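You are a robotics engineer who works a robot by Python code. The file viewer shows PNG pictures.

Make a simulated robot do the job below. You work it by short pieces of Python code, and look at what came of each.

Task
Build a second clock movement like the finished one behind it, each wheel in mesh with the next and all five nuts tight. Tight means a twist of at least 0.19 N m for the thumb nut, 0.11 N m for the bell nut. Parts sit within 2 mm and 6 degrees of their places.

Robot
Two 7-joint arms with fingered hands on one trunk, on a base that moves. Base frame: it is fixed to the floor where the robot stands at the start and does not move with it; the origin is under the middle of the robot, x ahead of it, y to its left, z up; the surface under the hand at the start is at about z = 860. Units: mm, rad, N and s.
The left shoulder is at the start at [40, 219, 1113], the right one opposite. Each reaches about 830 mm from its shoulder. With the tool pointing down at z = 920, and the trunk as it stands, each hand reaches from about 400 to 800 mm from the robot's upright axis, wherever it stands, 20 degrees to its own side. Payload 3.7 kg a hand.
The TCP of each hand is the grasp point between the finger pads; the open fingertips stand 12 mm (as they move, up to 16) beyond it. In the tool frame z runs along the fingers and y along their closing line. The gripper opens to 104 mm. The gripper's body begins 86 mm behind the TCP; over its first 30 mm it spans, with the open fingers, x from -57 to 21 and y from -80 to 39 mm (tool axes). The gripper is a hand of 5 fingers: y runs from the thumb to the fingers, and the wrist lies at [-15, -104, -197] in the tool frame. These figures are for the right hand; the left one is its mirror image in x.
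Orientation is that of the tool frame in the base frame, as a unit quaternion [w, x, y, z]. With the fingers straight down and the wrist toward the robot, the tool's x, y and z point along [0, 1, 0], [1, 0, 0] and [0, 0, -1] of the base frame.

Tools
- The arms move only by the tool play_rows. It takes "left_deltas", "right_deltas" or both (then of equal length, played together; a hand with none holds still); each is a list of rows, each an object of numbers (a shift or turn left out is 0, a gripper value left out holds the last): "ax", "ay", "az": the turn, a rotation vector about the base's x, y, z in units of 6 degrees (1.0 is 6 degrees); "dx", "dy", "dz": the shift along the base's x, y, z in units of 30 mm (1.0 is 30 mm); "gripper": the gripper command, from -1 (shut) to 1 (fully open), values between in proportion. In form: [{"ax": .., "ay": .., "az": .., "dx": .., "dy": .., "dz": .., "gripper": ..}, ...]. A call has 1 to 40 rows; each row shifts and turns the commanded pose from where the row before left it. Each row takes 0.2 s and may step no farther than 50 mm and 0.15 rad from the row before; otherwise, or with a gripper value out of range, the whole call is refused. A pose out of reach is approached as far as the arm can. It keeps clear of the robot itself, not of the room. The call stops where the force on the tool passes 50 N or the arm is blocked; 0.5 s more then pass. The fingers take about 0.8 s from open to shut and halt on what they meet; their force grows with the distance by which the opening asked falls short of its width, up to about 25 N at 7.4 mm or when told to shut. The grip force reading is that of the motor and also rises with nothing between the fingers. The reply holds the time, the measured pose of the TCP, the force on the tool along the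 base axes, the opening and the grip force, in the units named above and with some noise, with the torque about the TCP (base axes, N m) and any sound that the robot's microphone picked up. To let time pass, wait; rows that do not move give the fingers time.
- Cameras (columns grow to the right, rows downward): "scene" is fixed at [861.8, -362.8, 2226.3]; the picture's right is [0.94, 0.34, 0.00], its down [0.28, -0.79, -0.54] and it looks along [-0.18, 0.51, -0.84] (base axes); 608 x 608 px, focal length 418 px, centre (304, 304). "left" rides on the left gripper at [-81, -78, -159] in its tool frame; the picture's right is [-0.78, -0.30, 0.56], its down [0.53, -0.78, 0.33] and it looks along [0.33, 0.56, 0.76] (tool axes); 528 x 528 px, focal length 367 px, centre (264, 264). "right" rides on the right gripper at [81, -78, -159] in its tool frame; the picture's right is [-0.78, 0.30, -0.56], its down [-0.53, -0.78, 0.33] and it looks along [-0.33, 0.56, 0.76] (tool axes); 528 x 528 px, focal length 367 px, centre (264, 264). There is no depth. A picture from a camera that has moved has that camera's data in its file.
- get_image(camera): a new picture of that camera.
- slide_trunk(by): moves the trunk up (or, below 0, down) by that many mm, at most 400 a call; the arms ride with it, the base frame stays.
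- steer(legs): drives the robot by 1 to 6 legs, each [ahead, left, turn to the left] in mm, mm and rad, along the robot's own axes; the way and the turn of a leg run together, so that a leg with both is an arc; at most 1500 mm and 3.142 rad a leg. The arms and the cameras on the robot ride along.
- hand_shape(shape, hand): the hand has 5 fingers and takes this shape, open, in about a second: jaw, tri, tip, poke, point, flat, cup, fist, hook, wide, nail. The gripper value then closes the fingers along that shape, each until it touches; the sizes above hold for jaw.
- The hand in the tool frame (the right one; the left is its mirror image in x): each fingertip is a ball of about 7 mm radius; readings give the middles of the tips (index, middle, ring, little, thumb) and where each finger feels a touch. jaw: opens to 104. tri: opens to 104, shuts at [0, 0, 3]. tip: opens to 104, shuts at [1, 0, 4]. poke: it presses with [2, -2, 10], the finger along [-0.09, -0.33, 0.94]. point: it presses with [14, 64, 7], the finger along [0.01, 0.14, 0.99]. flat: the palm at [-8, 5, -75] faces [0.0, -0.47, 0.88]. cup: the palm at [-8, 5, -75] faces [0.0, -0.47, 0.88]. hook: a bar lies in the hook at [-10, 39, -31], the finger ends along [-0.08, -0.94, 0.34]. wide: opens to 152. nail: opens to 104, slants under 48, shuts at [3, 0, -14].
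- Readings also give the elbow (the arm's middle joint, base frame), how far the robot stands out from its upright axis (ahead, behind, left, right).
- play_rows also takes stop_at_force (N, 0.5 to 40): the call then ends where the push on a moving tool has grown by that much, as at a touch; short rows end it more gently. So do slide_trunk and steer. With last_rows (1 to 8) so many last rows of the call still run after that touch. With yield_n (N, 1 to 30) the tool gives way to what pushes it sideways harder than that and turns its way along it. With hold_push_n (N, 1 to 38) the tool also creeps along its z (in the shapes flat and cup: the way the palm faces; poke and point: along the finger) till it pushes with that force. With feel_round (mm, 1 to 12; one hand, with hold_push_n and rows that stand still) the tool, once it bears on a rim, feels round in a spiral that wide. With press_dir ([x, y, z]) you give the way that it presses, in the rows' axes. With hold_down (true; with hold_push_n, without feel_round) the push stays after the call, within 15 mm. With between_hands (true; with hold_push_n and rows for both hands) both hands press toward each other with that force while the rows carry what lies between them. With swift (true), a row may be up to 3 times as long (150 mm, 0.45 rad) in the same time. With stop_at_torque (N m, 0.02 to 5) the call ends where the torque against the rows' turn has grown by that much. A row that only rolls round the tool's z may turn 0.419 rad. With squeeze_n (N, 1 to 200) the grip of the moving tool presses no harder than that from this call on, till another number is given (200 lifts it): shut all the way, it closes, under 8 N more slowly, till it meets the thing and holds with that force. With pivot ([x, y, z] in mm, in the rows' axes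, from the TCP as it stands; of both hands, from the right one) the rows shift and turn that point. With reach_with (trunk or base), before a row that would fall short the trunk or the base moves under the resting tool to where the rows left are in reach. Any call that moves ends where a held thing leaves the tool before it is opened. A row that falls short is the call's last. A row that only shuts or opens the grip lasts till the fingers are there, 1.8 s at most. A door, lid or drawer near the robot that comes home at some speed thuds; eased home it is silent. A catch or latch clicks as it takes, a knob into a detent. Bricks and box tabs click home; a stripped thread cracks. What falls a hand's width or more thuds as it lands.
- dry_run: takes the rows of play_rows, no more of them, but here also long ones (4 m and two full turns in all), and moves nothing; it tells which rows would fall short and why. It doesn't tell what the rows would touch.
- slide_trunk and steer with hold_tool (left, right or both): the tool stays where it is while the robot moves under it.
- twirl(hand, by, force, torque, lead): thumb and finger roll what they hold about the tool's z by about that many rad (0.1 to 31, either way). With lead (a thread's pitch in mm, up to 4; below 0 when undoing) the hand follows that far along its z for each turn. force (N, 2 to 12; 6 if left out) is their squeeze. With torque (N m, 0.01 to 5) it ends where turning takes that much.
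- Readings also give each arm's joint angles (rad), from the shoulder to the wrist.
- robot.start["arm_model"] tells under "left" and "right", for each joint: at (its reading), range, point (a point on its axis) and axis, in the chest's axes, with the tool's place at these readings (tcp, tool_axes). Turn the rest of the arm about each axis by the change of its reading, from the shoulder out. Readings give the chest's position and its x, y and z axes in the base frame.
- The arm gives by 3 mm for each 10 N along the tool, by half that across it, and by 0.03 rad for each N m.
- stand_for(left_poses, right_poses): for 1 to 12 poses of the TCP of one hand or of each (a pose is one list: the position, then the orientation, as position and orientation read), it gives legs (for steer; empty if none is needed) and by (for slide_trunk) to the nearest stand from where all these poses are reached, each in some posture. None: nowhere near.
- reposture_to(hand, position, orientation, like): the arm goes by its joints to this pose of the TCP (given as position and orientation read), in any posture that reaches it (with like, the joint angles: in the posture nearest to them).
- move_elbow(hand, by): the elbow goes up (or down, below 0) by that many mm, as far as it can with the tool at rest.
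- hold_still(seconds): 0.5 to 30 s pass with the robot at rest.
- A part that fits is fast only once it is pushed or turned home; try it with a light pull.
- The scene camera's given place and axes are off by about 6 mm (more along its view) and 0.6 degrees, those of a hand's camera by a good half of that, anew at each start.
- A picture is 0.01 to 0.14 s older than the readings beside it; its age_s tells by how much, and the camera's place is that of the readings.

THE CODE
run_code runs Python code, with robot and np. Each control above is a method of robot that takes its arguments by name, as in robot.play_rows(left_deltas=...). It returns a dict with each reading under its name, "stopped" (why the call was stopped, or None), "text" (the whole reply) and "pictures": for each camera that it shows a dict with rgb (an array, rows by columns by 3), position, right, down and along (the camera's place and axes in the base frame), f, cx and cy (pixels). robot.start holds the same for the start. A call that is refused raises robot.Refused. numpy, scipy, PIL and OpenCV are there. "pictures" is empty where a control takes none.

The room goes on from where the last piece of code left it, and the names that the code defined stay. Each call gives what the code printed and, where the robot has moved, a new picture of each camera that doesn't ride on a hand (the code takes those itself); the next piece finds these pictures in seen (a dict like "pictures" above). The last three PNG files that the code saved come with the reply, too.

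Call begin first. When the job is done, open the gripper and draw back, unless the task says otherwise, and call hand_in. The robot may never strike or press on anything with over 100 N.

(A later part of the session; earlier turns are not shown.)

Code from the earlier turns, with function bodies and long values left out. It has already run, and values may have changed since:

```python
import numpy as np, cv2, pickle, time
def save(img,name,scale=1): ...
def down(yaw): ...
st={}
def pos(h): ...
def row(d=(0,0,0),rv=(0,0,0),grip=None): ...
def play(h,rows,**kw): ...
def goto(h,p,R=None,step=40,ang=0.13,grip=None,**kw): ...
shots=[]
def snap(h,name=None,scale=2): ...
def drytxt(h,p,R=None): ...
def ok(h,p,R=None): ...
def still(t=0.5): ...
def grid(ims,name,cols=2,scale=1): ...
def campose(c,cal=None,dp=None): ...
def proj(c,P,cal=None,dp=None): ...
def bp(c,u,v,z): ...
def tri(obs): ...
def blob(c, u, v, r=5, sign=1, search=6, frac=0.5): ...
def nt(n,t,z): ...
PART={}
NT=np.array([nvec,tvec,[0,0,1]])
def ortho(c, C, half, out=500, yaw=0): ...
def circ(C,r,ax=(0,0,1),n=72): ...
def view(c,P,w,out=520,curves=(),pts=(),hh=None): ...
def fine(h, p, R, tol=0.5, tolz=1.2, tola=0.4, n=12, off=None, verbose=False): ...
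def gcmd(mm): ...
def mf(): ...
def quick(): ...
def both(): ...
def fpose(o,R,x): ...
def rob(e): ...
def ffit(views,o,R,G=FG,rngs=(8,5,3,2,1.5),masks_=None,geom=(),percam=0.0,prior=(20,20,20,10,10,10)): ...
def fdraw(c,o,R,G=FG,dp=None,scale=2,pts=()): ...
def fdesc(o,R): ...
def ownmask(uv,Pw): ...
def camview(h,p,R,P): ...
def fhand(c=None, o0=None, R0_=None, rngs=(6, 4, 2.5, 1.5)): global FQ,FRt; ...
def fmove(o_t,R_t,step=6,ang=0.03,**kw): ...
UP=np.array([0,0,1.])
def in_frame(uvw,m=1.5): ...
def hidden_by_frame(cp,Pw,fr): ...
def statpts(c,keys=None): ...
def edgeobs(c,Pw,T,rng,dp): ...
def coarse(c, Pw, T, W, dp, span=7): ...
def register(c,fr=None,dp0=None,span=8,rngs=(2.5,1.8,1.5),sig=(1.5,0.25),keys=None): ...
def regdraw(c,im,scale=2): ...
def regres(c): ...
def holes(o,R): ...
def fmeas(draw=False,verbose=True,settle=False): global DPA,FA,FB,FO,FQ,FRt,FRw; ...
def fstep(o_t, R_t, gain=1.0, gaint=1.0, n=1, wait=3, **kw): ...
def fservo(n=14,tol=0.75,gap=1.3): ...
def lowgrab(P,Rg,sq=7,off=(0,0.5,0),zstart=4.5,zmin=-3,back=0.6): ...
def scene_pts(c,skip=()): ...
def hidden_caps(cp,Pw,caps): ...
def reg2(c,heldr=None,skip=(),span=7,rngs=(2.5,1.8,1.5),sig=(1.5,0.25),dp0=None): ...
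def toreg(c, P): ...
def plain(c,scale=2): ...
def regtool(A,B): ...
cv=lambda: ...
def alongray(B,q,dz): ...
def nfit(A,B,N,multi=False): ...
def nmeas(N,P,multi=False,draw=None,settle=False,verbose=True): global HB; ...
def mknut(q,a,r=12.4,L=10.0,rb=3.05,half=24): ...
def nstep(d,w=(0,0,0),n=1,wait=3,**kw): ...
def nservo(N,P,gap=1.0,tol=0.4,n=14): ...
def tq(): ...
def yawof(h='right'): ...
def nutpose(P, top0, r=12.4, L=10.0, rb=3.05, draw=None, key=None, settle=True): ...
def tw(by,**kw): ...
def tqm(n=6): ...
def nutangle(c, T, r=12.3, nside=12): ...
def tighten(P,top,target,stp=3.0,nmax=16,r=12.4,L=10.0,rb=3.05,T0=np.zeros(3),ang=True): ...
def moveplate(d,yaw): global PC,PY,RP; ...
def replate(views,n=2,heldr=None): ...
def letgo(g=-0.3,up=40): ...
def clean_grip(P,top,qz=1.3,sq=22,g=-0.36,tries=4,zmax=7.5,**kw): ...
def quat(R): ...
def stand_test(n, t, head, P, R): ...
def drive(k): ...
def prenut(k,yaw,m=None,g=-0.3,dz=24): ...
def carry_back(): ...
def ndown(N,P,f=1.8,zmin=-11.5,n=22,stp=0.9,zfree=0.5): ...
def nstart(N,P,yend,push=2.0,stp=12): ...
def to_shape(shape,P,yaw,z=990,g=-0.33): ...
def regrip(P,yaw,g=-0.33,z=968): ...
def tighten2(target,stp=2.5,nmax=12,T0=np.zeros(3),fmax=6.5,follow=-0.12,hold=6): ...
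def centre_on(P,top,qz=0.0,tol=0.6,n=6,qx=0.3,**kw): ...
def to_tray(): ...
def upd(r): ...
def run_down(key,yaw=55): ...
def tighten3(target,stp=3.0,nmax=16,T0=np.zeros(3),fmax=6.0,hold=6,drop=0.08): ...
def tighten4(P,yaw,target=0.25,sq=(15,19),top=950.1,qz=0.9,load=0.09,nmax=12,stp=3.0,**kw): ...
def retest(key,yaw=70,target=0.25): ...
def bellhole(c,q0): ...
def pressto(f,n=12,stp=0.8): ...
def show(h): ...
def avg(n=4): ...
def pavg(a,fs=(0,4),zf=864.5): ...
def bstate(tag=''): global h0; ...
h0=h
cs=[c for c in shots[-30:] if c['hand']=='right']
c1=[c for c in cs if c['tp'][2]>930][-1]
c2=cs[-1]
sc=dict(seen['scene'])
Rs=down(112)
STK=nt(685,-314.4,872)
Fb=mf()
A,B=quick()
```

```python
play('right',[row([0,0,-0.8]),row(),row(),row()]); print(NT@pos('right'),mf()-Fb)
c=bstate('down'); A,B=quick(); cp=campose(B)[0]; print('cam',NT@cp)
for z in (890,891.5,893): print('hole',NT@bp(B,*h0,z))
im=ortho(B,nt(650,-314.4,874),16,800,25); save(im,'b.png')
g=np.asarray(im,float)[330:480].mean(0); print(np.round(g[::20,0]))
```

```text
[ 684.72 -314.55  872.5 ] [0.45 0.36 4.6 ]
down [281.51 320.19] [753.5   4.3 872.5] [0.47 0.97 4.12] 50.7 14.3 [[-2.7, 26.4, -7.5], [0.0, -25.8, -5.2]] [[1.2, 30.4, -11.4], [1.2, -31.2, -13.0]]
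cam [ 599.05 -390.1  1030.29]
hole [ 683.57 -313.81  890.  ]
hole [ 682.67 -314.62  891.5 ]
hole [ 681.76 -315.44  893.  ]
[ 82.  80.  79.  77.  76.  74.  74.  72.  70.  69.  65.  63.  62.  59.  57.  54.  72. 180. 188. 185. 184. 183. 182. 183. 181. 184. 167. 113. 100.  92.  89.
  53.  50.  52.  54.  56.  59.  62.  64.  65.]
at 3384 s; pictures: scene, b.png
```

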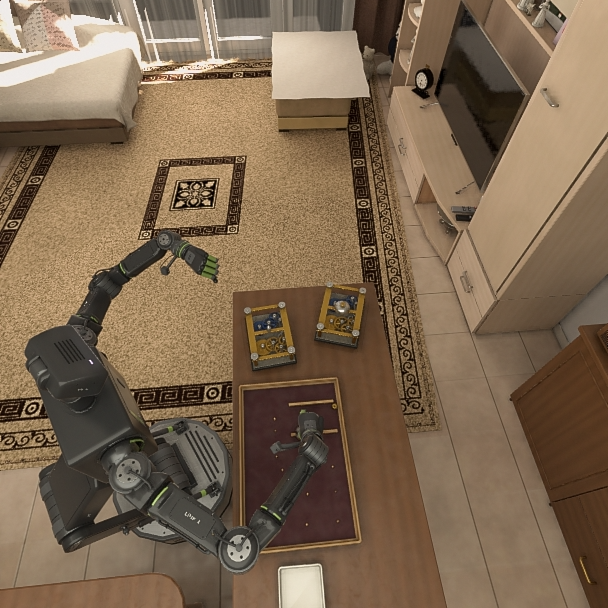

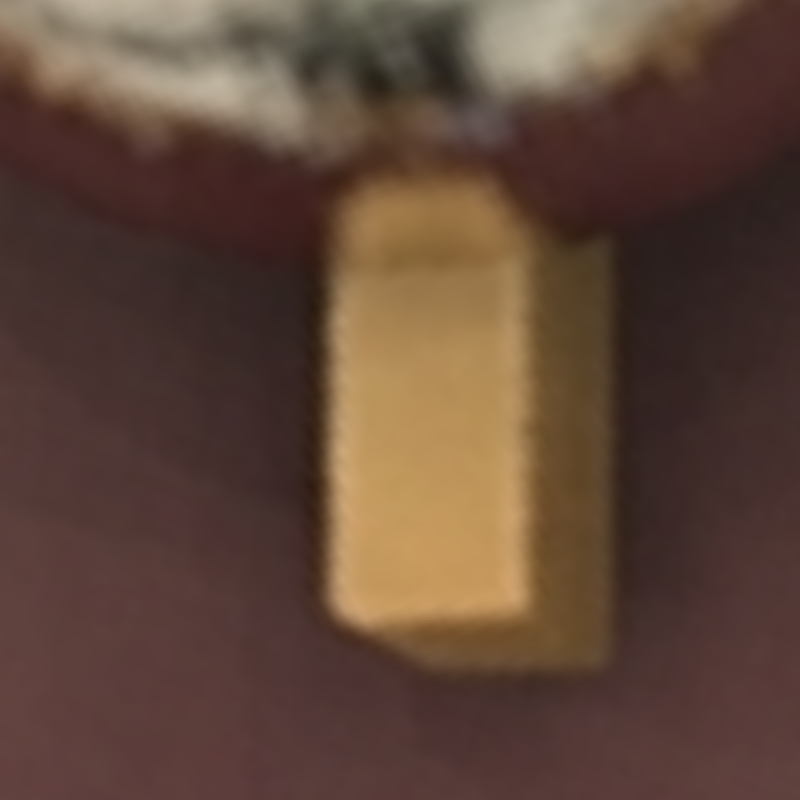

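```python
play('right',[row([0,0,0.6]),row(),row(),row()]); print(mf()-Fb)
play('right',[row(grip=gcmd(50)),row(),row()]); print(mf()-Fb,st['right_finger_force'],st['right_finger_gap'])
play('right',[row(grip=gcmd(57)),row(),row()]); print(mf()-Fb,st['right_finger_force'],st['right_finger_gap'])
play('right',[row([0,0,3])]*10,stop_at_force=3); A,B=both()
h=blob(B,*proj(B,nt(683,-314.5,889)),r=4,sign=-1,search=12); Bh=bp(B,*h,889); print(NT@Bh)
save(view(B,Bh,130,900,curves=[circ([Bh[0],Bh[1],872],27.5),circ(Bh,2.6)]),'a.png'); B1=B; h1=h
```

```text
[-0.4   0.37  3.29]
[-0.31 -0.15  3.01] 0.1 50.6
[ 0.41 -0.64  0.81] 0.0 57.0
[ 679.51 -319.28  889.  ]
at 3390 s; pictures: scene, a.png
```

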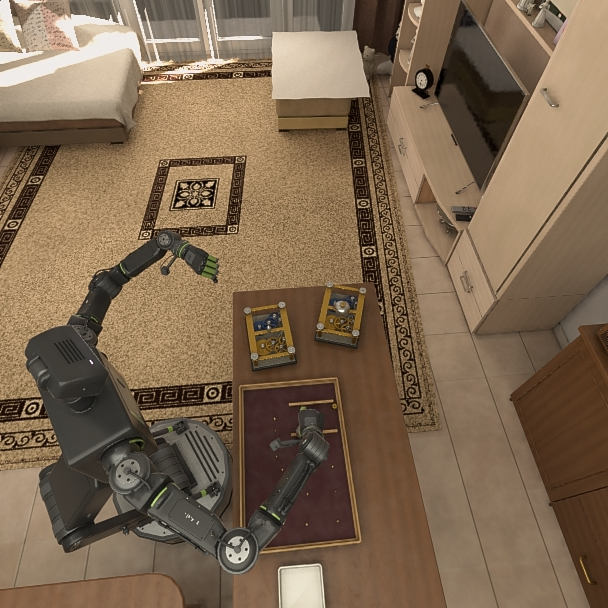

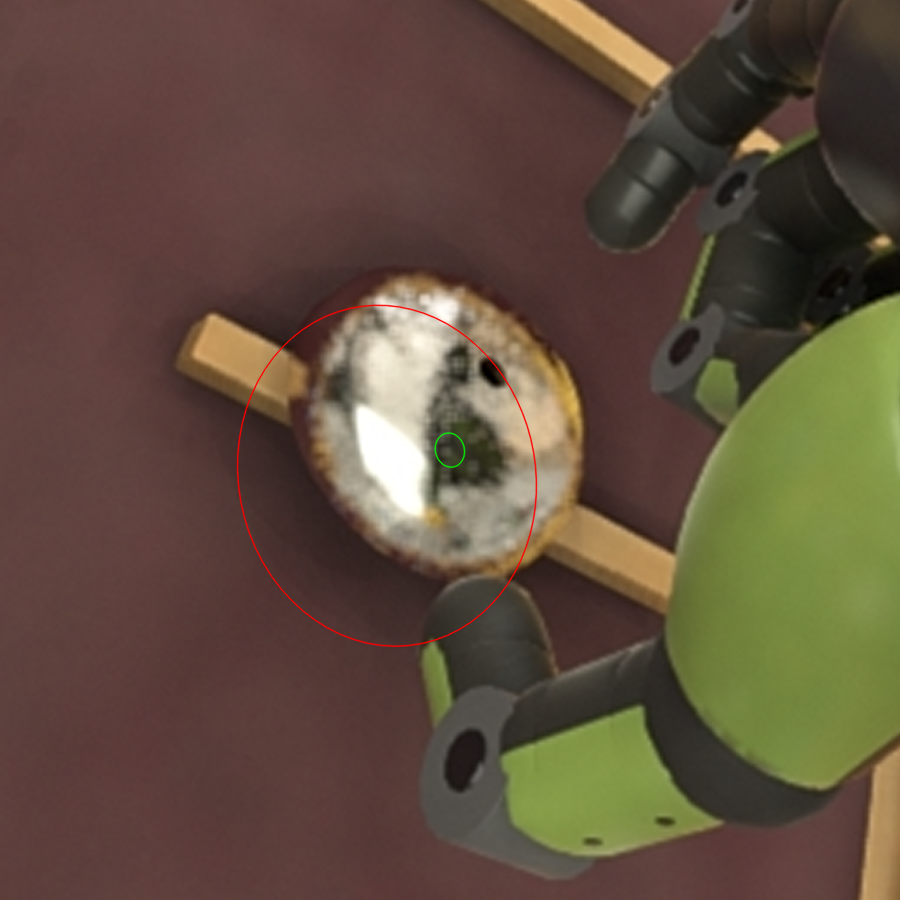

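```python
u0,v0=proj(B1,Bh); uv1=blob(B1,u0+(492-450)*260/900,v0+(372-450)*260/900,r=4,sign=-1,search=4); print(uv1,NT@bp(B1,*uv1,887))
goto('right',nt(690,-290,940),down(60),step=12,ang=0.1); upd(robot.hand_shape(shape='tip',hand='right')); play('right',[row(grip=0.3)])
goto('right',nt(690,-280,925),down(40),step=12,ang=0.1); A,B2=both()
G=bp(B1,*uv1,887); uv2=blob(B2,*proj(B2,G),r=4,sign=-1,search=7); Hh,res=tri([(B1,*uv1),(B2,*uv2)]); print(NT@Hh,res)
save(view(B2,Hh,110,900,pts=[Hh]),'a.png')
```

```text
[253.91 317.51] [ 683.39 -303.29  887.  ]
[ 681.11 -305.35  891.05] [[-0.4, -0.1], [0.3, -0.3]]
at 3397 s; pictures: scene, a.png
```

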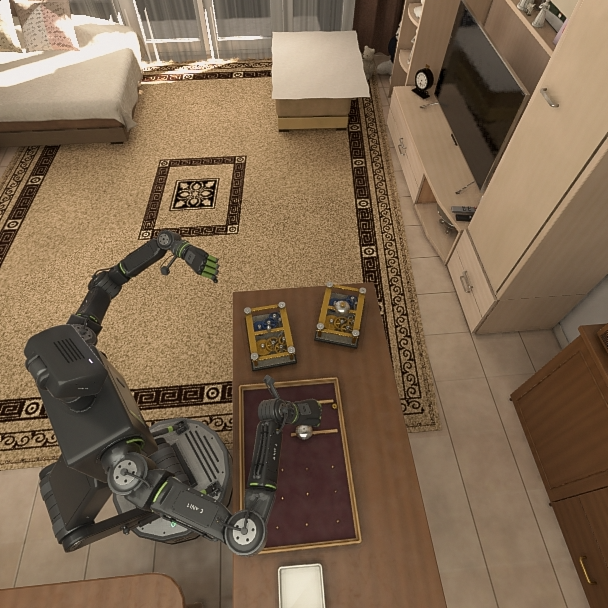

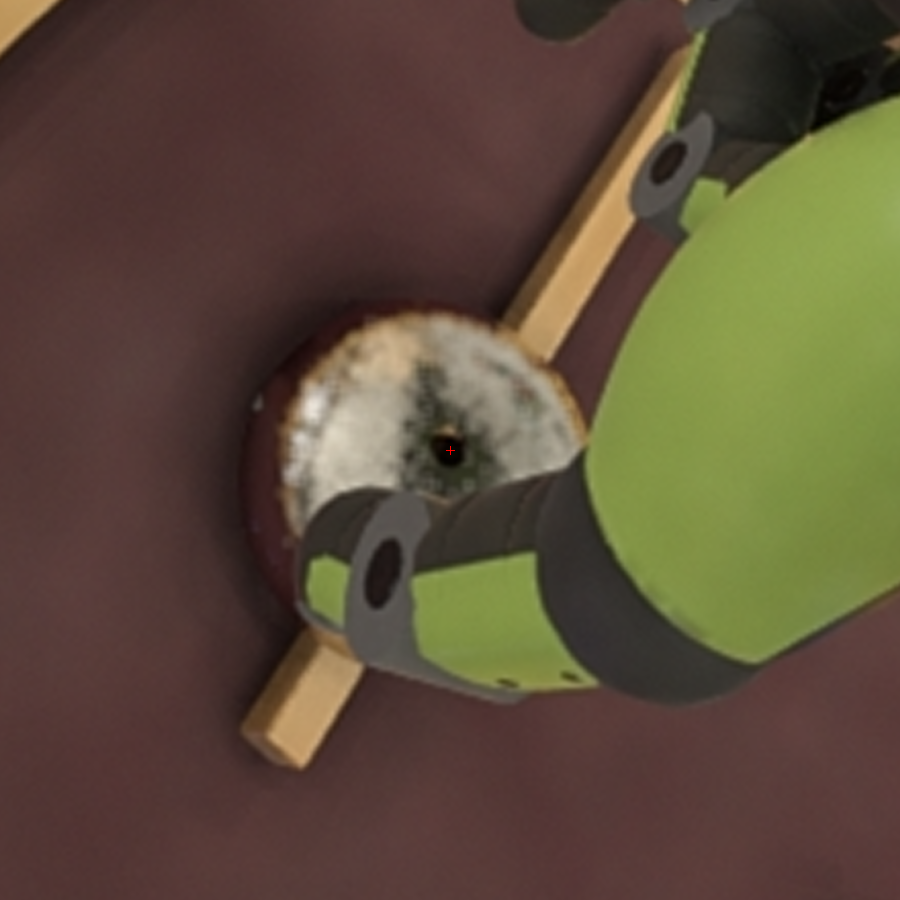

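```python
ua,va=proj(B1,Bh); ub,vb=proj(B2,Hh)
fa=lambda x,y:(B1,ua+(x-450)*260/900,va+(y-450)*260/900); fb=lambda x,y:(B2,ub+(x-450)*220/900,vb+(y-450)*220/900)
for a_,b_ in(((212,314),(258,722)),((190,348),(305,757))):
    P,res=tri([fa(*a_),fb(*b_)]); print(NT@P,res)
def stickcurves(t0,zt,n0=641,w=8,zf=864.3):
    C=[np.array([nt(n0+90,t0-w/2,zt),nt(n0,t0-w/2,zt),nt(n0,t0+w/2,zt),nt(n0+90,t0+w/2,zt)]),np.array([nt(n0+90,t0-w/2,zf),nt(n0,t0-w/2,zf),nt(n0,t0+w/2,zf),nt(n0+90,t0+w/2,zf)])]
    return C
tl=np.radians(22); ax_=nt(0,np.sin(tl),np.cos(tl)); cr=Hh-ax_*17; print(NT@cr)
cv=stickcurves(-315,874)+[circ(cr,27.5,ax_)]
grid([view(B1,Hh,110,900,curves=cv),view(B2,Hh,110,900,curves=cv)],'a.png')
```

```text
[ 640.84 -310.75  872.69] [[-0.1, -0.0], [0.1, -0.1]]
[ 640.13 -318.25  875.35] [[1.3, 0.5], [-0.8, 1.1]]
[ 681.11 -311.72  875.29]
at 3397 s; pictures: a.png
```

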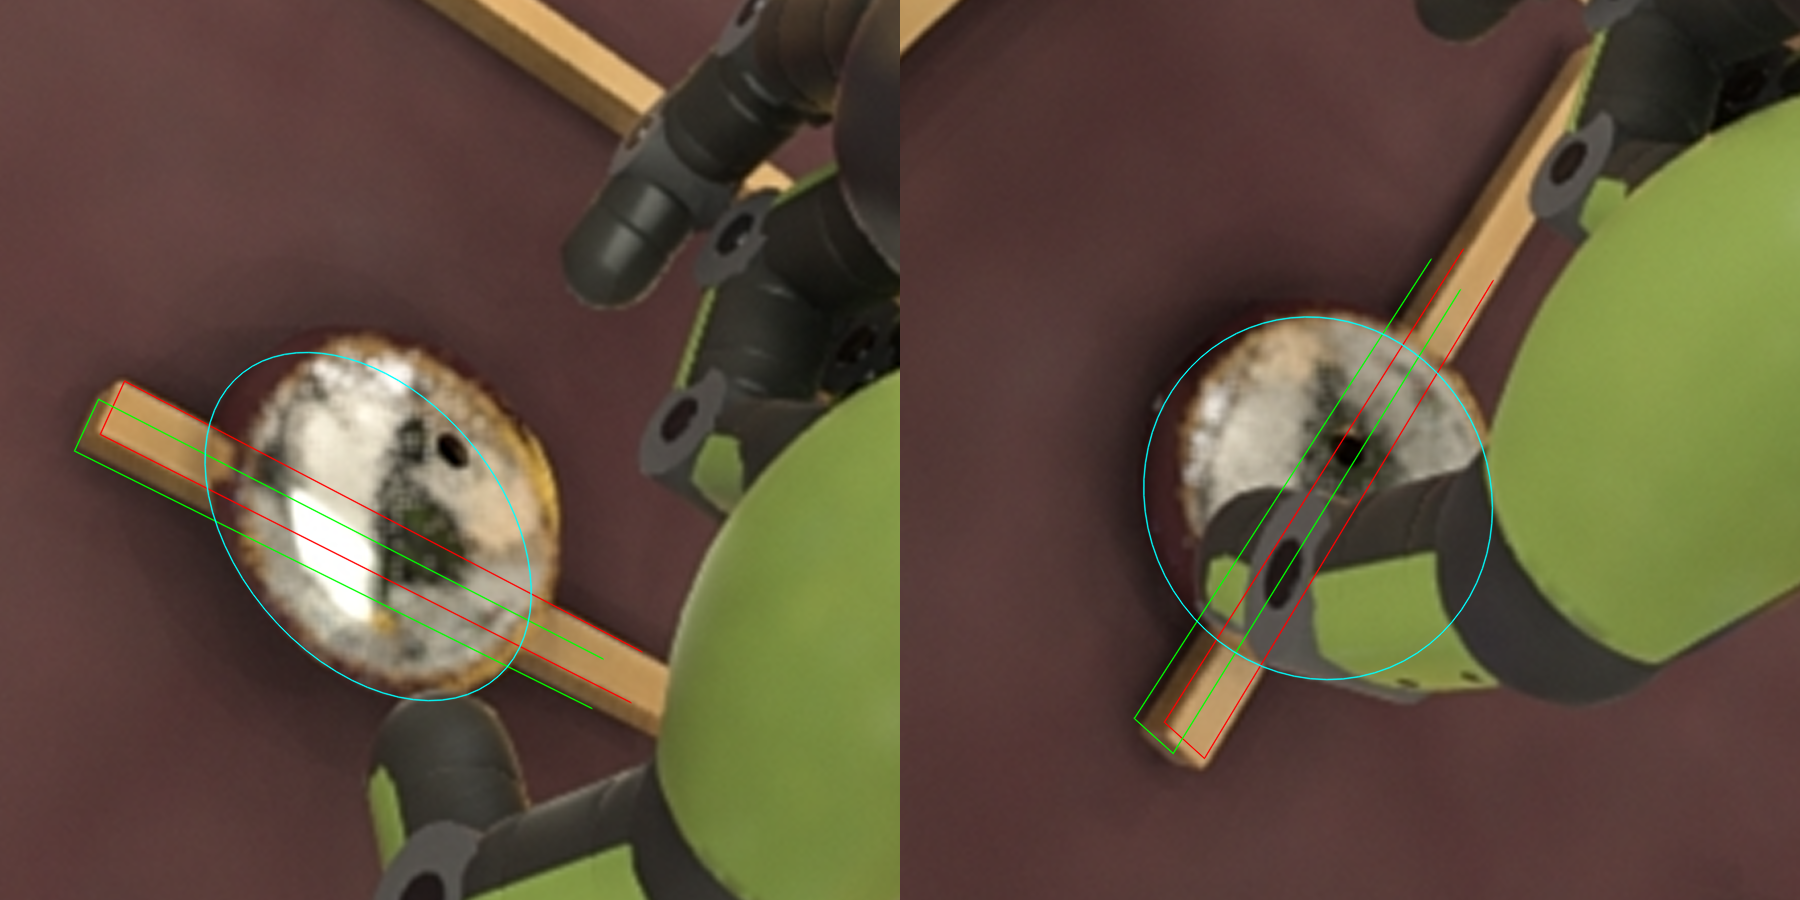

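```python
Rs=down(115)
goto('right',nt(681,-309,935),Rs,step=12,ang=0.1); play('right',[row(grip=-1),row()],squeeze_n=4)
goto('right',nt(681,-309,914),Rs,step=6); fine('right',nt(681,-309,912),Rs,tol=0.5); still(); Fz=mf(); print(st['right_fingertips'])
c=snap('right'); hh=blob(c,*proj(c,Hh),r=4,sign=-1,search=5); print(NT@bp(c,*hh,891))
ims=[view(c,Hh,90,600)]
for i in range(10):
    e=(nt(681,-309,0)-pos('right'))[:2]
    play('right',[row([*(0.4*e),-0.8]),row(),row(),row()]); c=snap('right'); hn=blob(c,*proj(c,Hh),r=4,sign=-1,search=8); Hn=NT@bp(c,*hn,891)
    print(NT@pos('right'),NT@(mf()-Fz),Hn,st['right_touch'])
    if (mf()-Fz)[2]>0.9 or Hn[1]<-306.8: break
ims.append(view(c,Hh,90,600)); grid(ims,'a.png')
```

```text
[[2.4, 5.0, 4.7], [-7.6, -4.2, -54.5], [-25.8, -6.2, -61.1], [-37.6, -5.2, -67.8], [0.0, -7.9, 3.3]]
[ 682.16 -305.07  891.  ]
[ 681.32 -307.88  910.8 ] [0.15 0.18 0.1 ] [ 680.14 -304.87  891.  ] [[-0.1, 25.1, -11.0], None, None, None, [0.2, -26.1, -5.6]]
[ 680.49 -308.71  910.4 ] [ 0.16 -0.01  0.12] [ 680.41 -304.41  891.  ] [[-0.1, 25.1, -11.0], None, None, None, [0.2, -26.1, -5.6]]
[ 681.59 -308.01  909.3 ] [ 0.   -0.18  0.63] [ 676.56 -311.42  891.  ] [[-0.1, 25.1, -11.0], None, None, None, [0.2, -26.1, -5.6]]
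at 3419 s; pictures: scene, a.png
```

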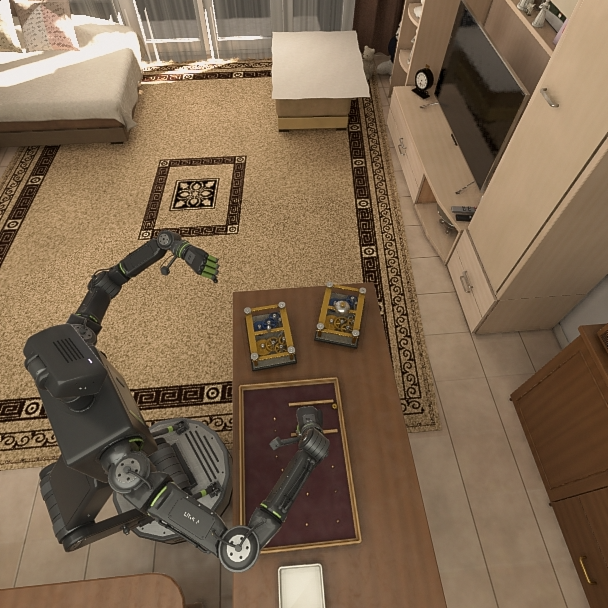

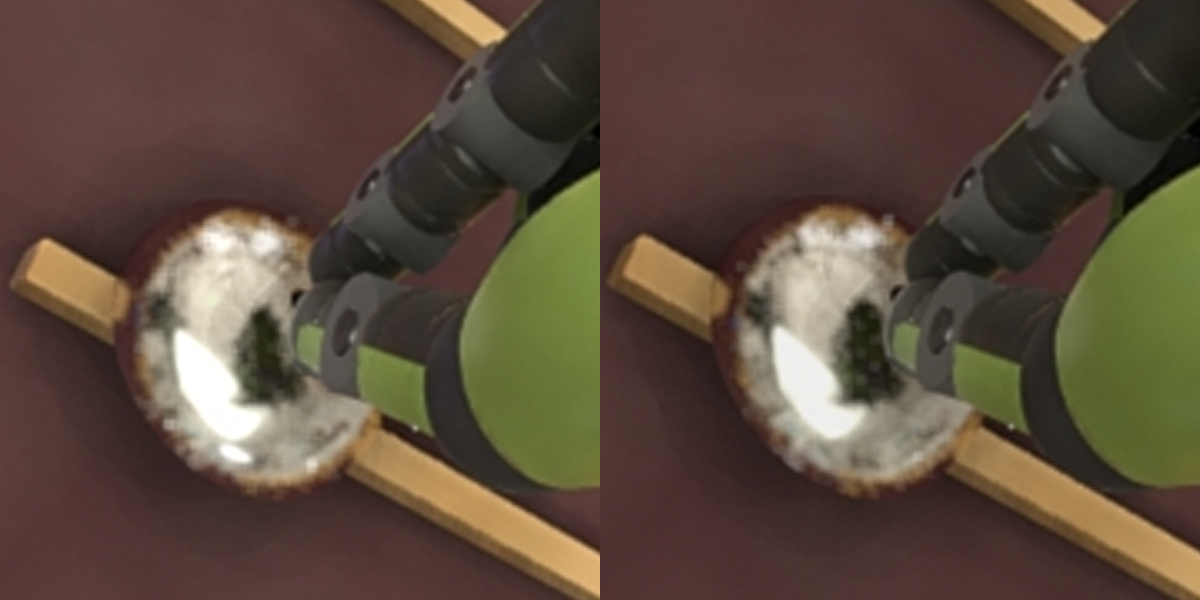

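```python
ims=[]
tgt=np.array([681.,-309,907.8]); fine('right',nt(*tgt),Rs,tol=0.6,tolz=0.6,n=5)
for i in range(9):
    c=snap('right'); ims.append(view(c,Hh,90,400)); F=NT@(mf()-Fz); print(NT@pos('right'),F,st['right_touch'][0],st['right_touch'][4])
    if F[2]>2: break
    d=np.array([0,-1.1 if tgt[1]>-315.5 else 0,-0.8]); tgt+=d; e=tgt-d-NT@pos('right')
    play('right',[row(nt(*(d+0.35*e))),row(),row(),row()])
grid(ims,'a.png',4)
```

```text
[ 680.25 -308.05  907.7 ] [ 0.14 -0.02  0.16] [-0.1, 25.1, -11.0] [0.2, -26.1, -5.6]
[ 681.03 -310.4   906.9 ] [-0.23 -0.04  0.49] [-0.1, 25.1, -11.0] [0.2, -26.1, -5.6]
[ 679.44 -311.2   907.5 ] [ 0.2  -0.27  0.34] [-0.1, 25.1, -11.0] [0.2, -26.1, -5.6]
[ 682.77 -312.09  905.5 ] [ 0.23 -0.14  0.26] [-0.1, 25.1, -11.0] [0.2, -26.1, -5.6]
[ 681.75 -313.82  903.8 ] [-0.11  0.1   0.31] [-0.1, 25.1, -11.0] [0.2, -26.1, -5.6]
[ 680.17 -315.07  904.2 ] [-0.25  0.04  0.12] [-0.1, 25.1, -11.0] [0.2, -26.1, -5.6]
[ 680.41 -315.74  901.5 ] [0.18 0.22 0.77] [-0.1, 25.1, -11.0] [0.2, -26.1, -5.6]
[ 681.13 -315.63  901.9 ] [-0.78 -0.31  3.1 ] [-0.1, 25.1, -11.0] [0.2, -26.1, -5.6]
at 3434 s; pictures: scene, a.png
```

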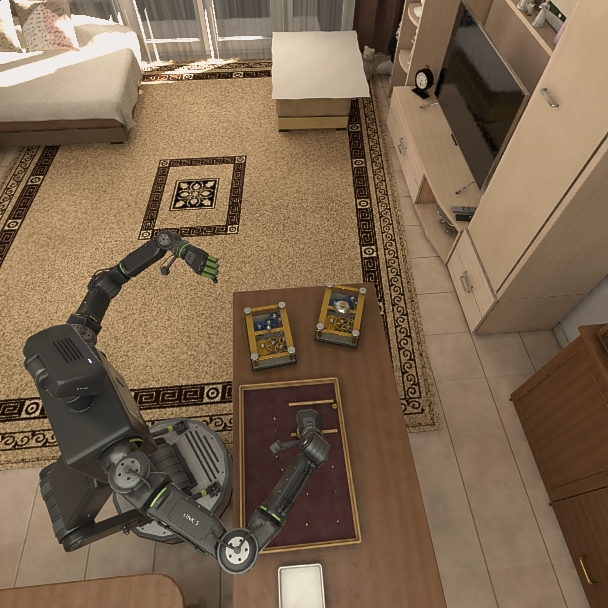

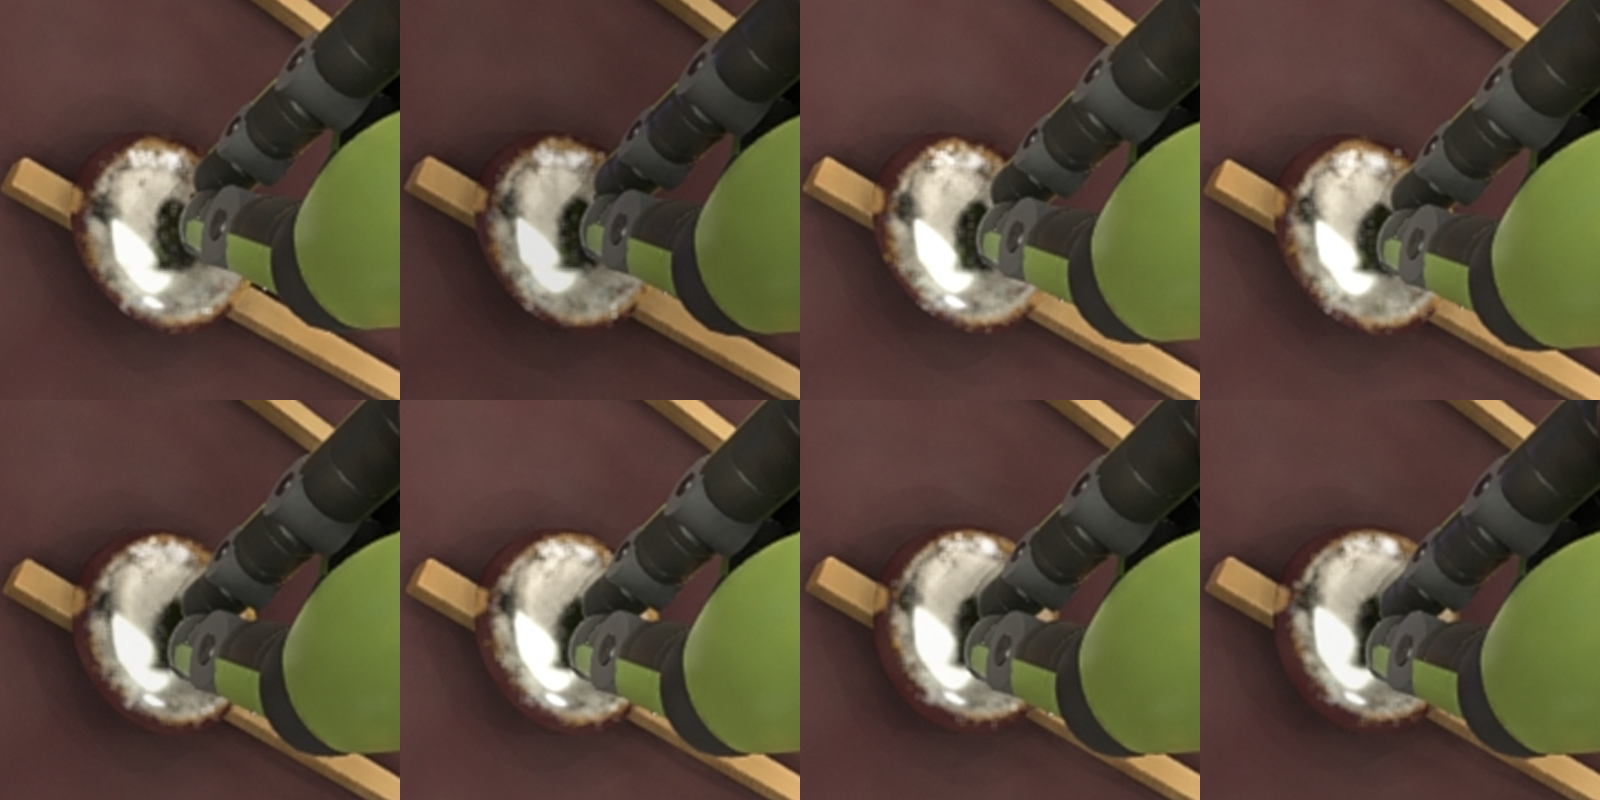

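```python
A,B=both(); print(NT@pos('right'),NT@(mf()-Fz)); print([l for l in st['text'].split('\n') if 'touch' in l])
def bellcurves(cr,a=UP):
    a=np.asarray(a,float); return [circ(cr,27.5,a),circ(cr+a*9,24.6,a)]
im=view(B,nt(681,-313,880),85,1100,curves=bellcurves(nt(681,-312,873.5)))
im=(255*(np.asarray(im)/255.)**0.6).astype(np.uint8); save(im,'a.png')
```

```text
[ 681.13 -315.63  901.9 ] [-0.89 -0.28  2.7 ]
[]
at 3435 s; pictures: scene, a.png
```

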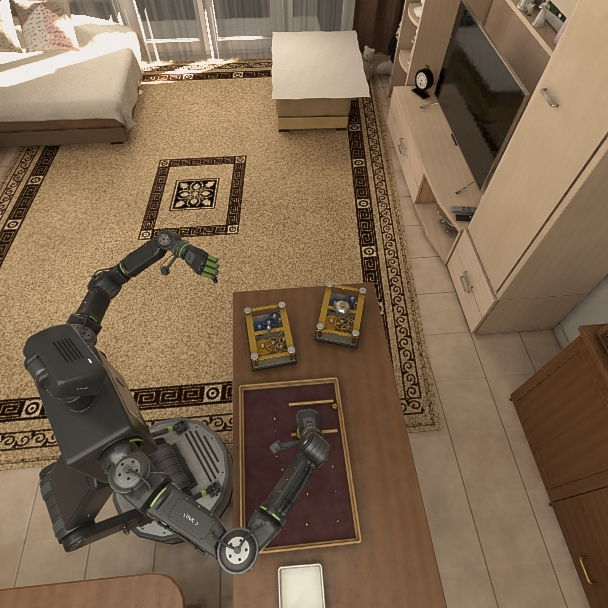

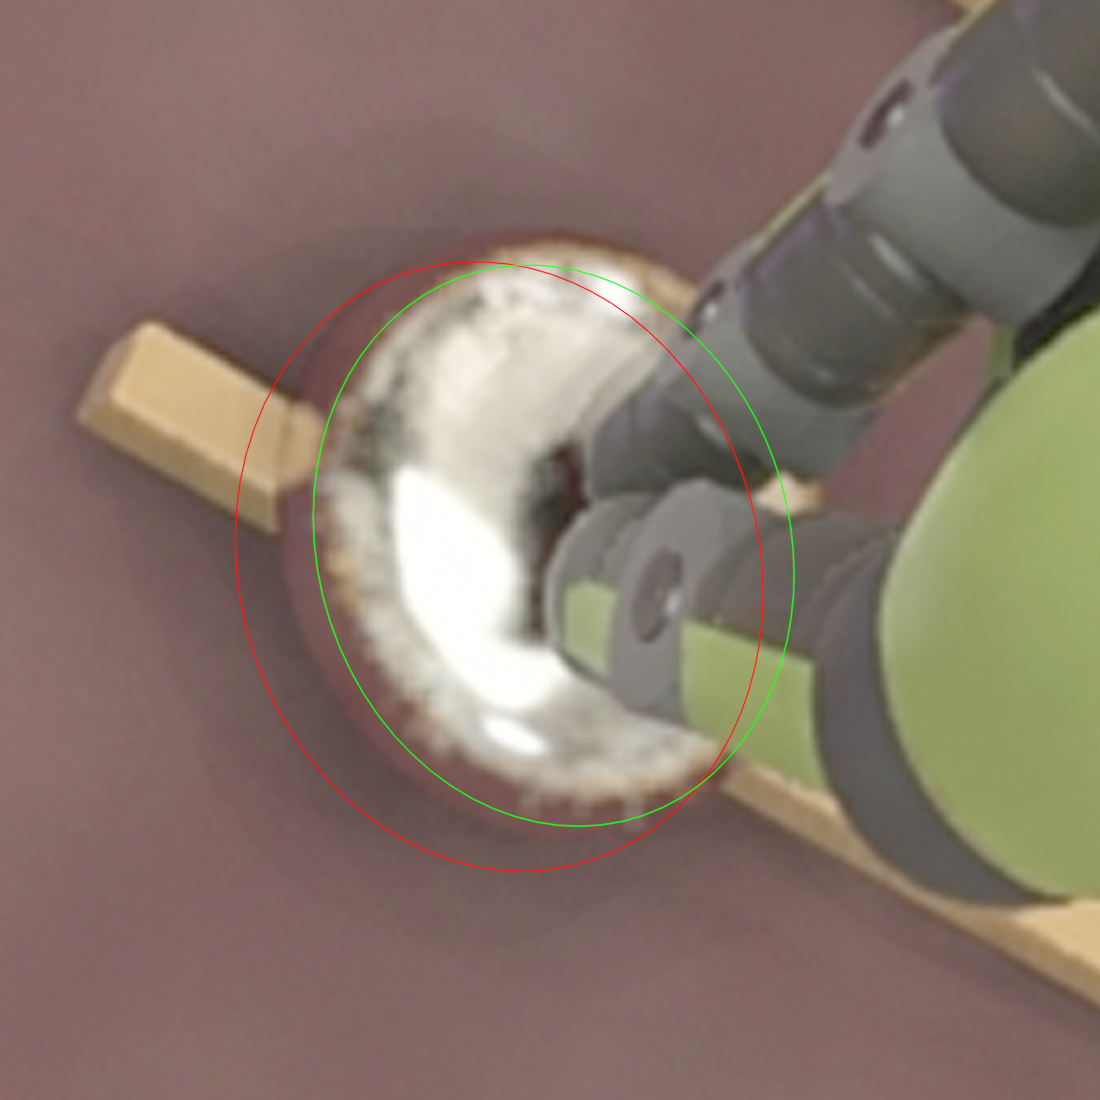

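```python
PROF=np.array([(27.5,0),(27.3,3),(26.4,6),(24.6,9),(22,12),(18.5,14.6),(13,17)])
def bellhull(c,cr,a):
    P=np.vstack([circ(cr+a*h,r,a,n=90) for r,h in PROF]); uv=proj(c,P); k=cv2.convexHull(uv.astype(np.float32),returnPoints=False)[:,0]; return P[k]
def stretch(im,lo=30,hi=130): return (np.clip((np.asarray(im,float)-lo)/(hi-lo),0,1)*255).astype(np.uint8)
C0=nt(681,-313,880); ims=[stretch(view(B,C0,85,800),25,120)]
def hullcv(c,n,t,tl):
    a=nt(0,np.sin(np.radians(tl)),np.cos(np.radians(tl))); cr=nt(n,-311,873.7)+nt(0,np.cos(np.radians(tl)),-np.sin(np.radians(tl)))*(t+311); H=bellhull(c,cr,a); return np.vstack([H,H[:1]])
im=stretch(view(B,C0,85,800),25,120); u,v=proj(B,C0)
for (n,t,tl),col in zip(((684,-309,0),(684,-311,10)),((255,0,0),(0,255,0))):
    cv2.polylines(im,[np.round(((proj(B,hullcv(B,n,t,tl))-[u-85,v-85])*800/170-.5)*16).astype(np.int32)],False,col,1,cv2.LINE_AA,4)
grid(ims+[im],'a.png')
```

```text
at 3435 s; pictures: a.png
```

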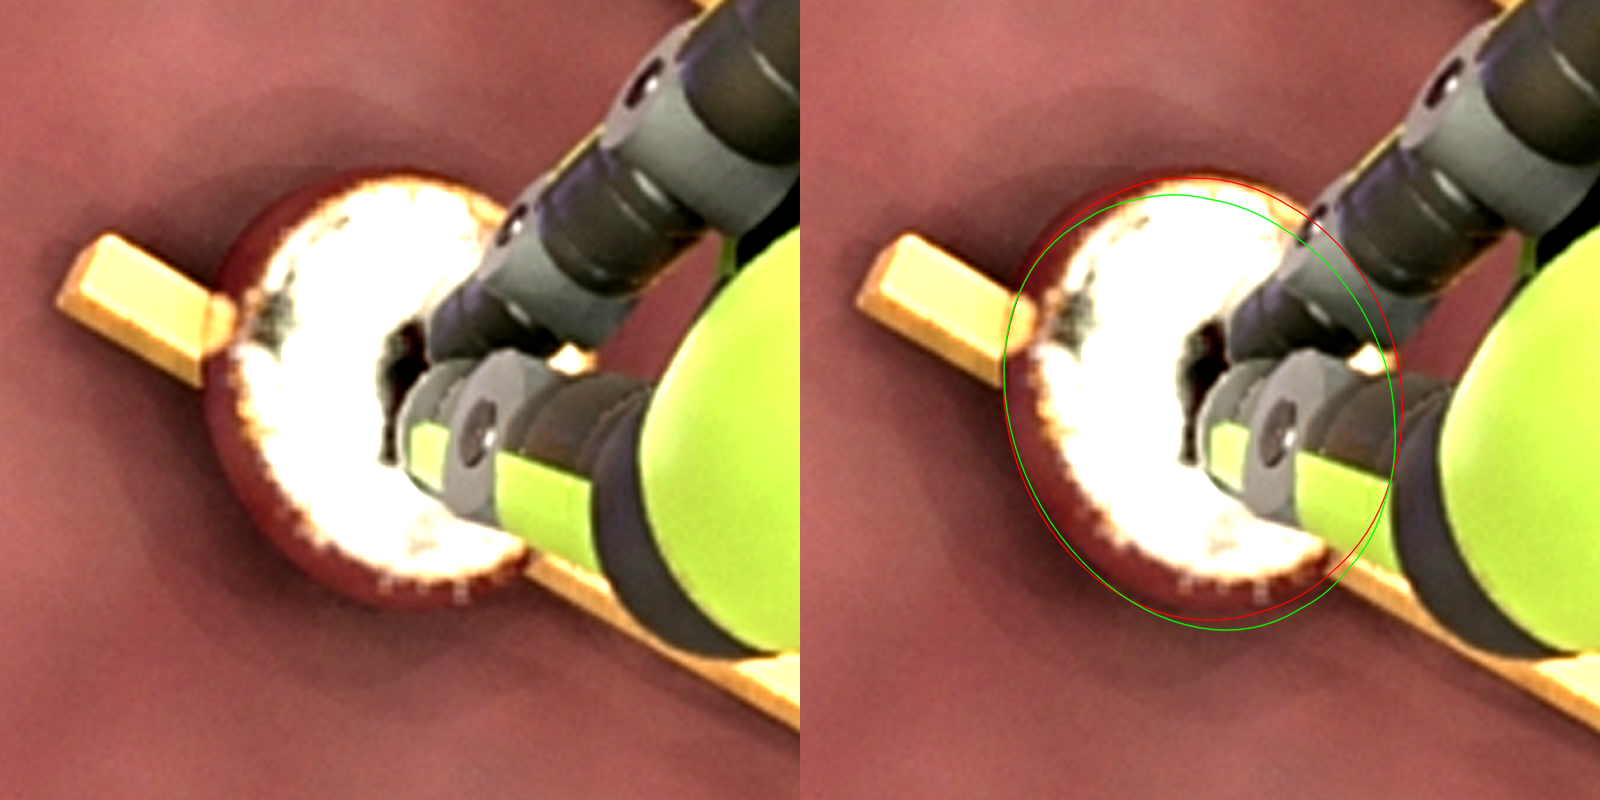

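```python
def hullview(c,n,t,tl=0,out=600):
    im=stretch(view(c,C0,85,out),25,120); u,v=proj(c,C0)
    cv2.polylines(im,[np.round(((proj(c,hullcv(c,n,t,tl))-[u-85,v-85])*out/170-.5)*16).astype(np.int32)],False,(0,255,0),1,cv2.LINE_AA,4); return im
ims=[hullview(B,684,-307.7)]
for i in range(2):
    play('right',[row(nt(0,-0.75,0)),row(nt(0,-0.75,0)),row(),row(),row()]); A,B=quick(); print(NT@pos('right'),NT@(mf()-Fz)); ims.append(hullview(B,684,-307.7))
grid(ims,'a.png',3)
```

```text
[ 681.29 -318.35  901.7 ] [0.36 0.3  2.65]
[ 681.17 -318.85  903.5 ] [-0.03  0.3   1.33]
at 3438 s; pictures: scene, a.png
```

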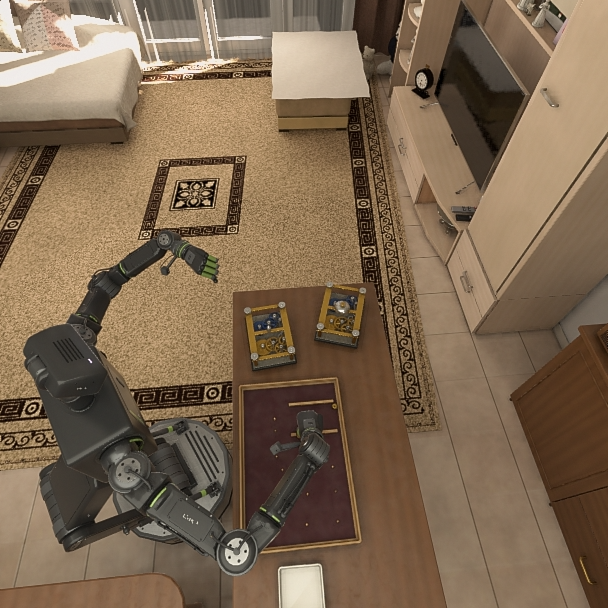

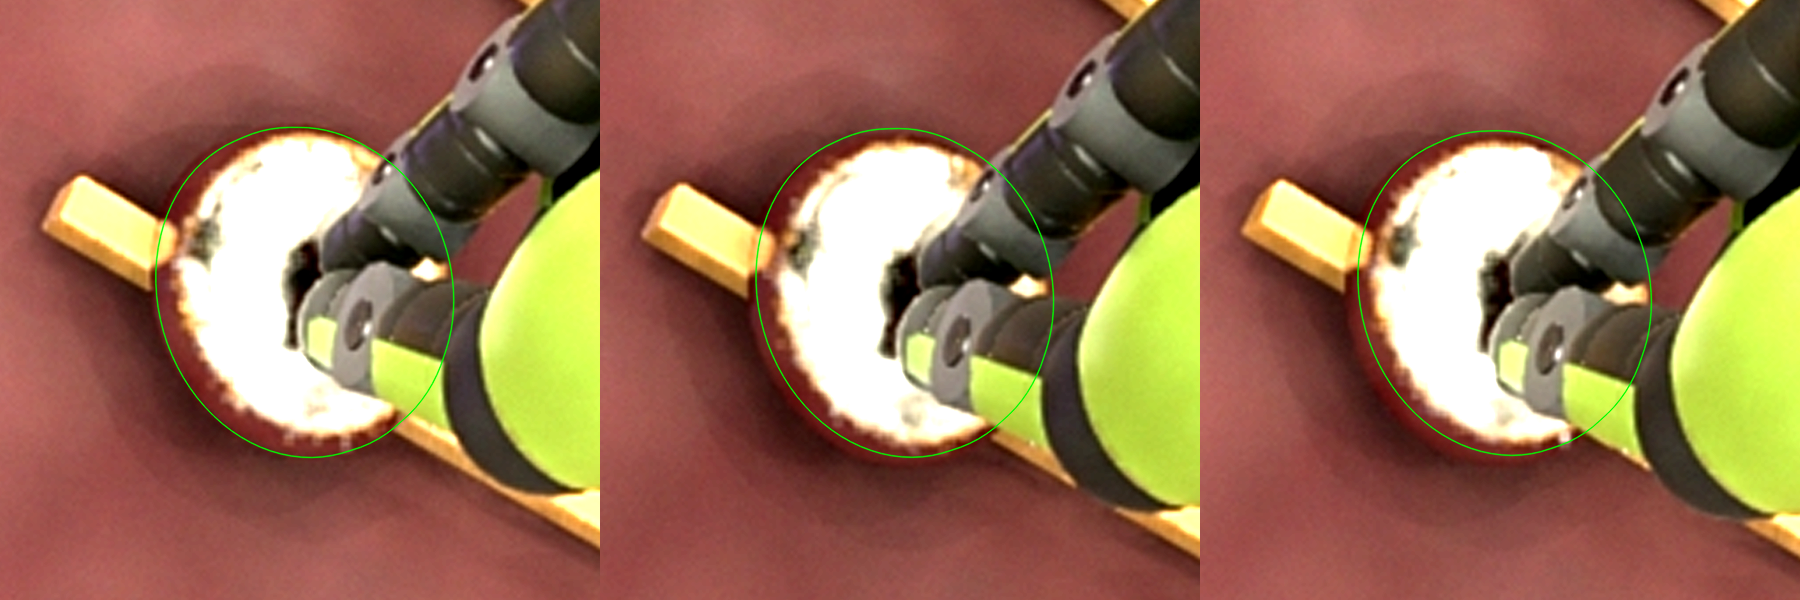

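```python
ims=[]
for i in range(3):
    F=NT@(mf()-Fz); dz=np.clip(0.3*(F[2]-2.6),-0.5,0.3)
    play('right',[row(nt(0,-0.7,dz)),row(nt(0,-0.7,0)),row(),row(),row()]); A,B=quick(); print(NT@pos('right'),NT@(mf()-Fz)); ims.append(hullview(B,683.5,-314.5))
grid(ims,'a.png',3)
```

```text
[ 679.57 -320.86  902.4 ] [0.16 0.93 2.93]
[ 680.2  -320.93  902.9 ] [-0.11  0.7   3.26]
[ 680.33 -324.19  902.9 ] [0.16 0.35 1.51]
at 3445 s; pictures: scene, a.png
```

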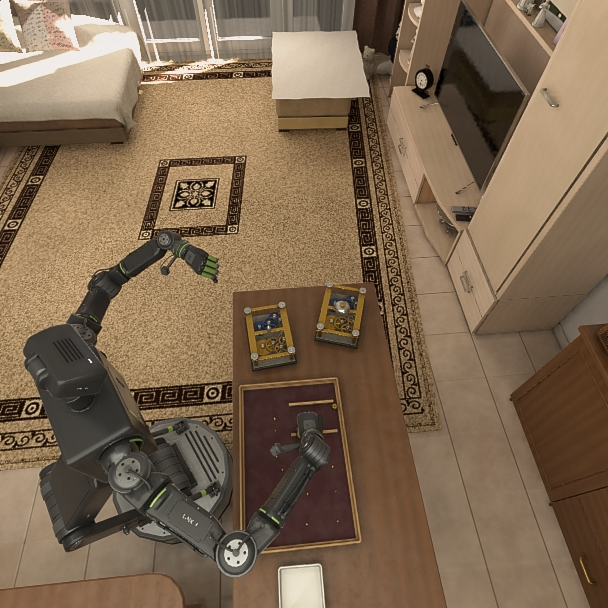

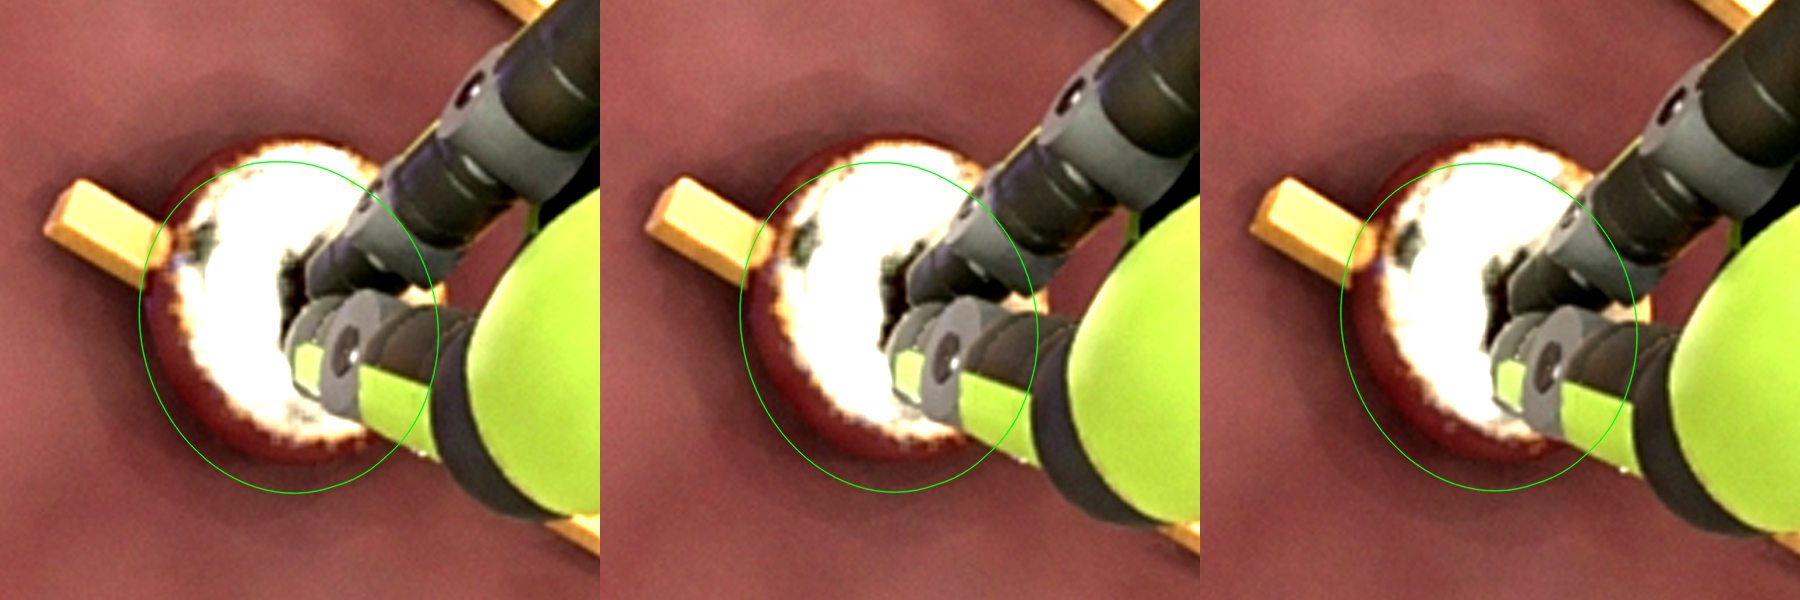

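```python
play('right',[row([0,0,0.8])]*14+[row([0,0,4])]*3); play('right',[row(grip=gcmd(70))],squeeze_n=200)
goto('right',nt(684,-312,915),Rs,step=8,stop_at_force=2); A,B1=both()
goto('right',nt(684,-305,935),Rs,step=8); goto('right',nt(668,-300,925),down(45),step=12,ang=0.1); A,B2=both()
G=nt(684,-303.5,889.2)
uv1=blob(B1,*proj(B1,G),r=4,sign=-1,search=7); uv2=blob(B2,*proj(B2,G),r=4,sign=-1,search=7); Hh,res=tri([(B1,*uv1),(B2,*uv2)]); print(NT@Hh,res)
def hv(c,n,t,tl,out=800,pts=()):
    im=stretch(view(c,C0,85,out,pts=pts),25,170); u,v=proj(c,C0)
    cv2.polylines(im,[np.round(((proj(c,hullcv(c,n,t,tl))-[u-85,v-85])*out/170-.5)*16).astype(np.int32)],False,(0,255,0),1,cv2.LINE_AA,4); return im
grid([hv(B1,684,-309,19,pts=[Hh]),hv(B2,684,-309,19,pts=[Hh])],'a.png')
```

```text
[ 682.9  -304.9   888.99] [[0.1, 0.0], [-0.1, 0.1]]
at 3458 s; pictures: scene, a.png
```

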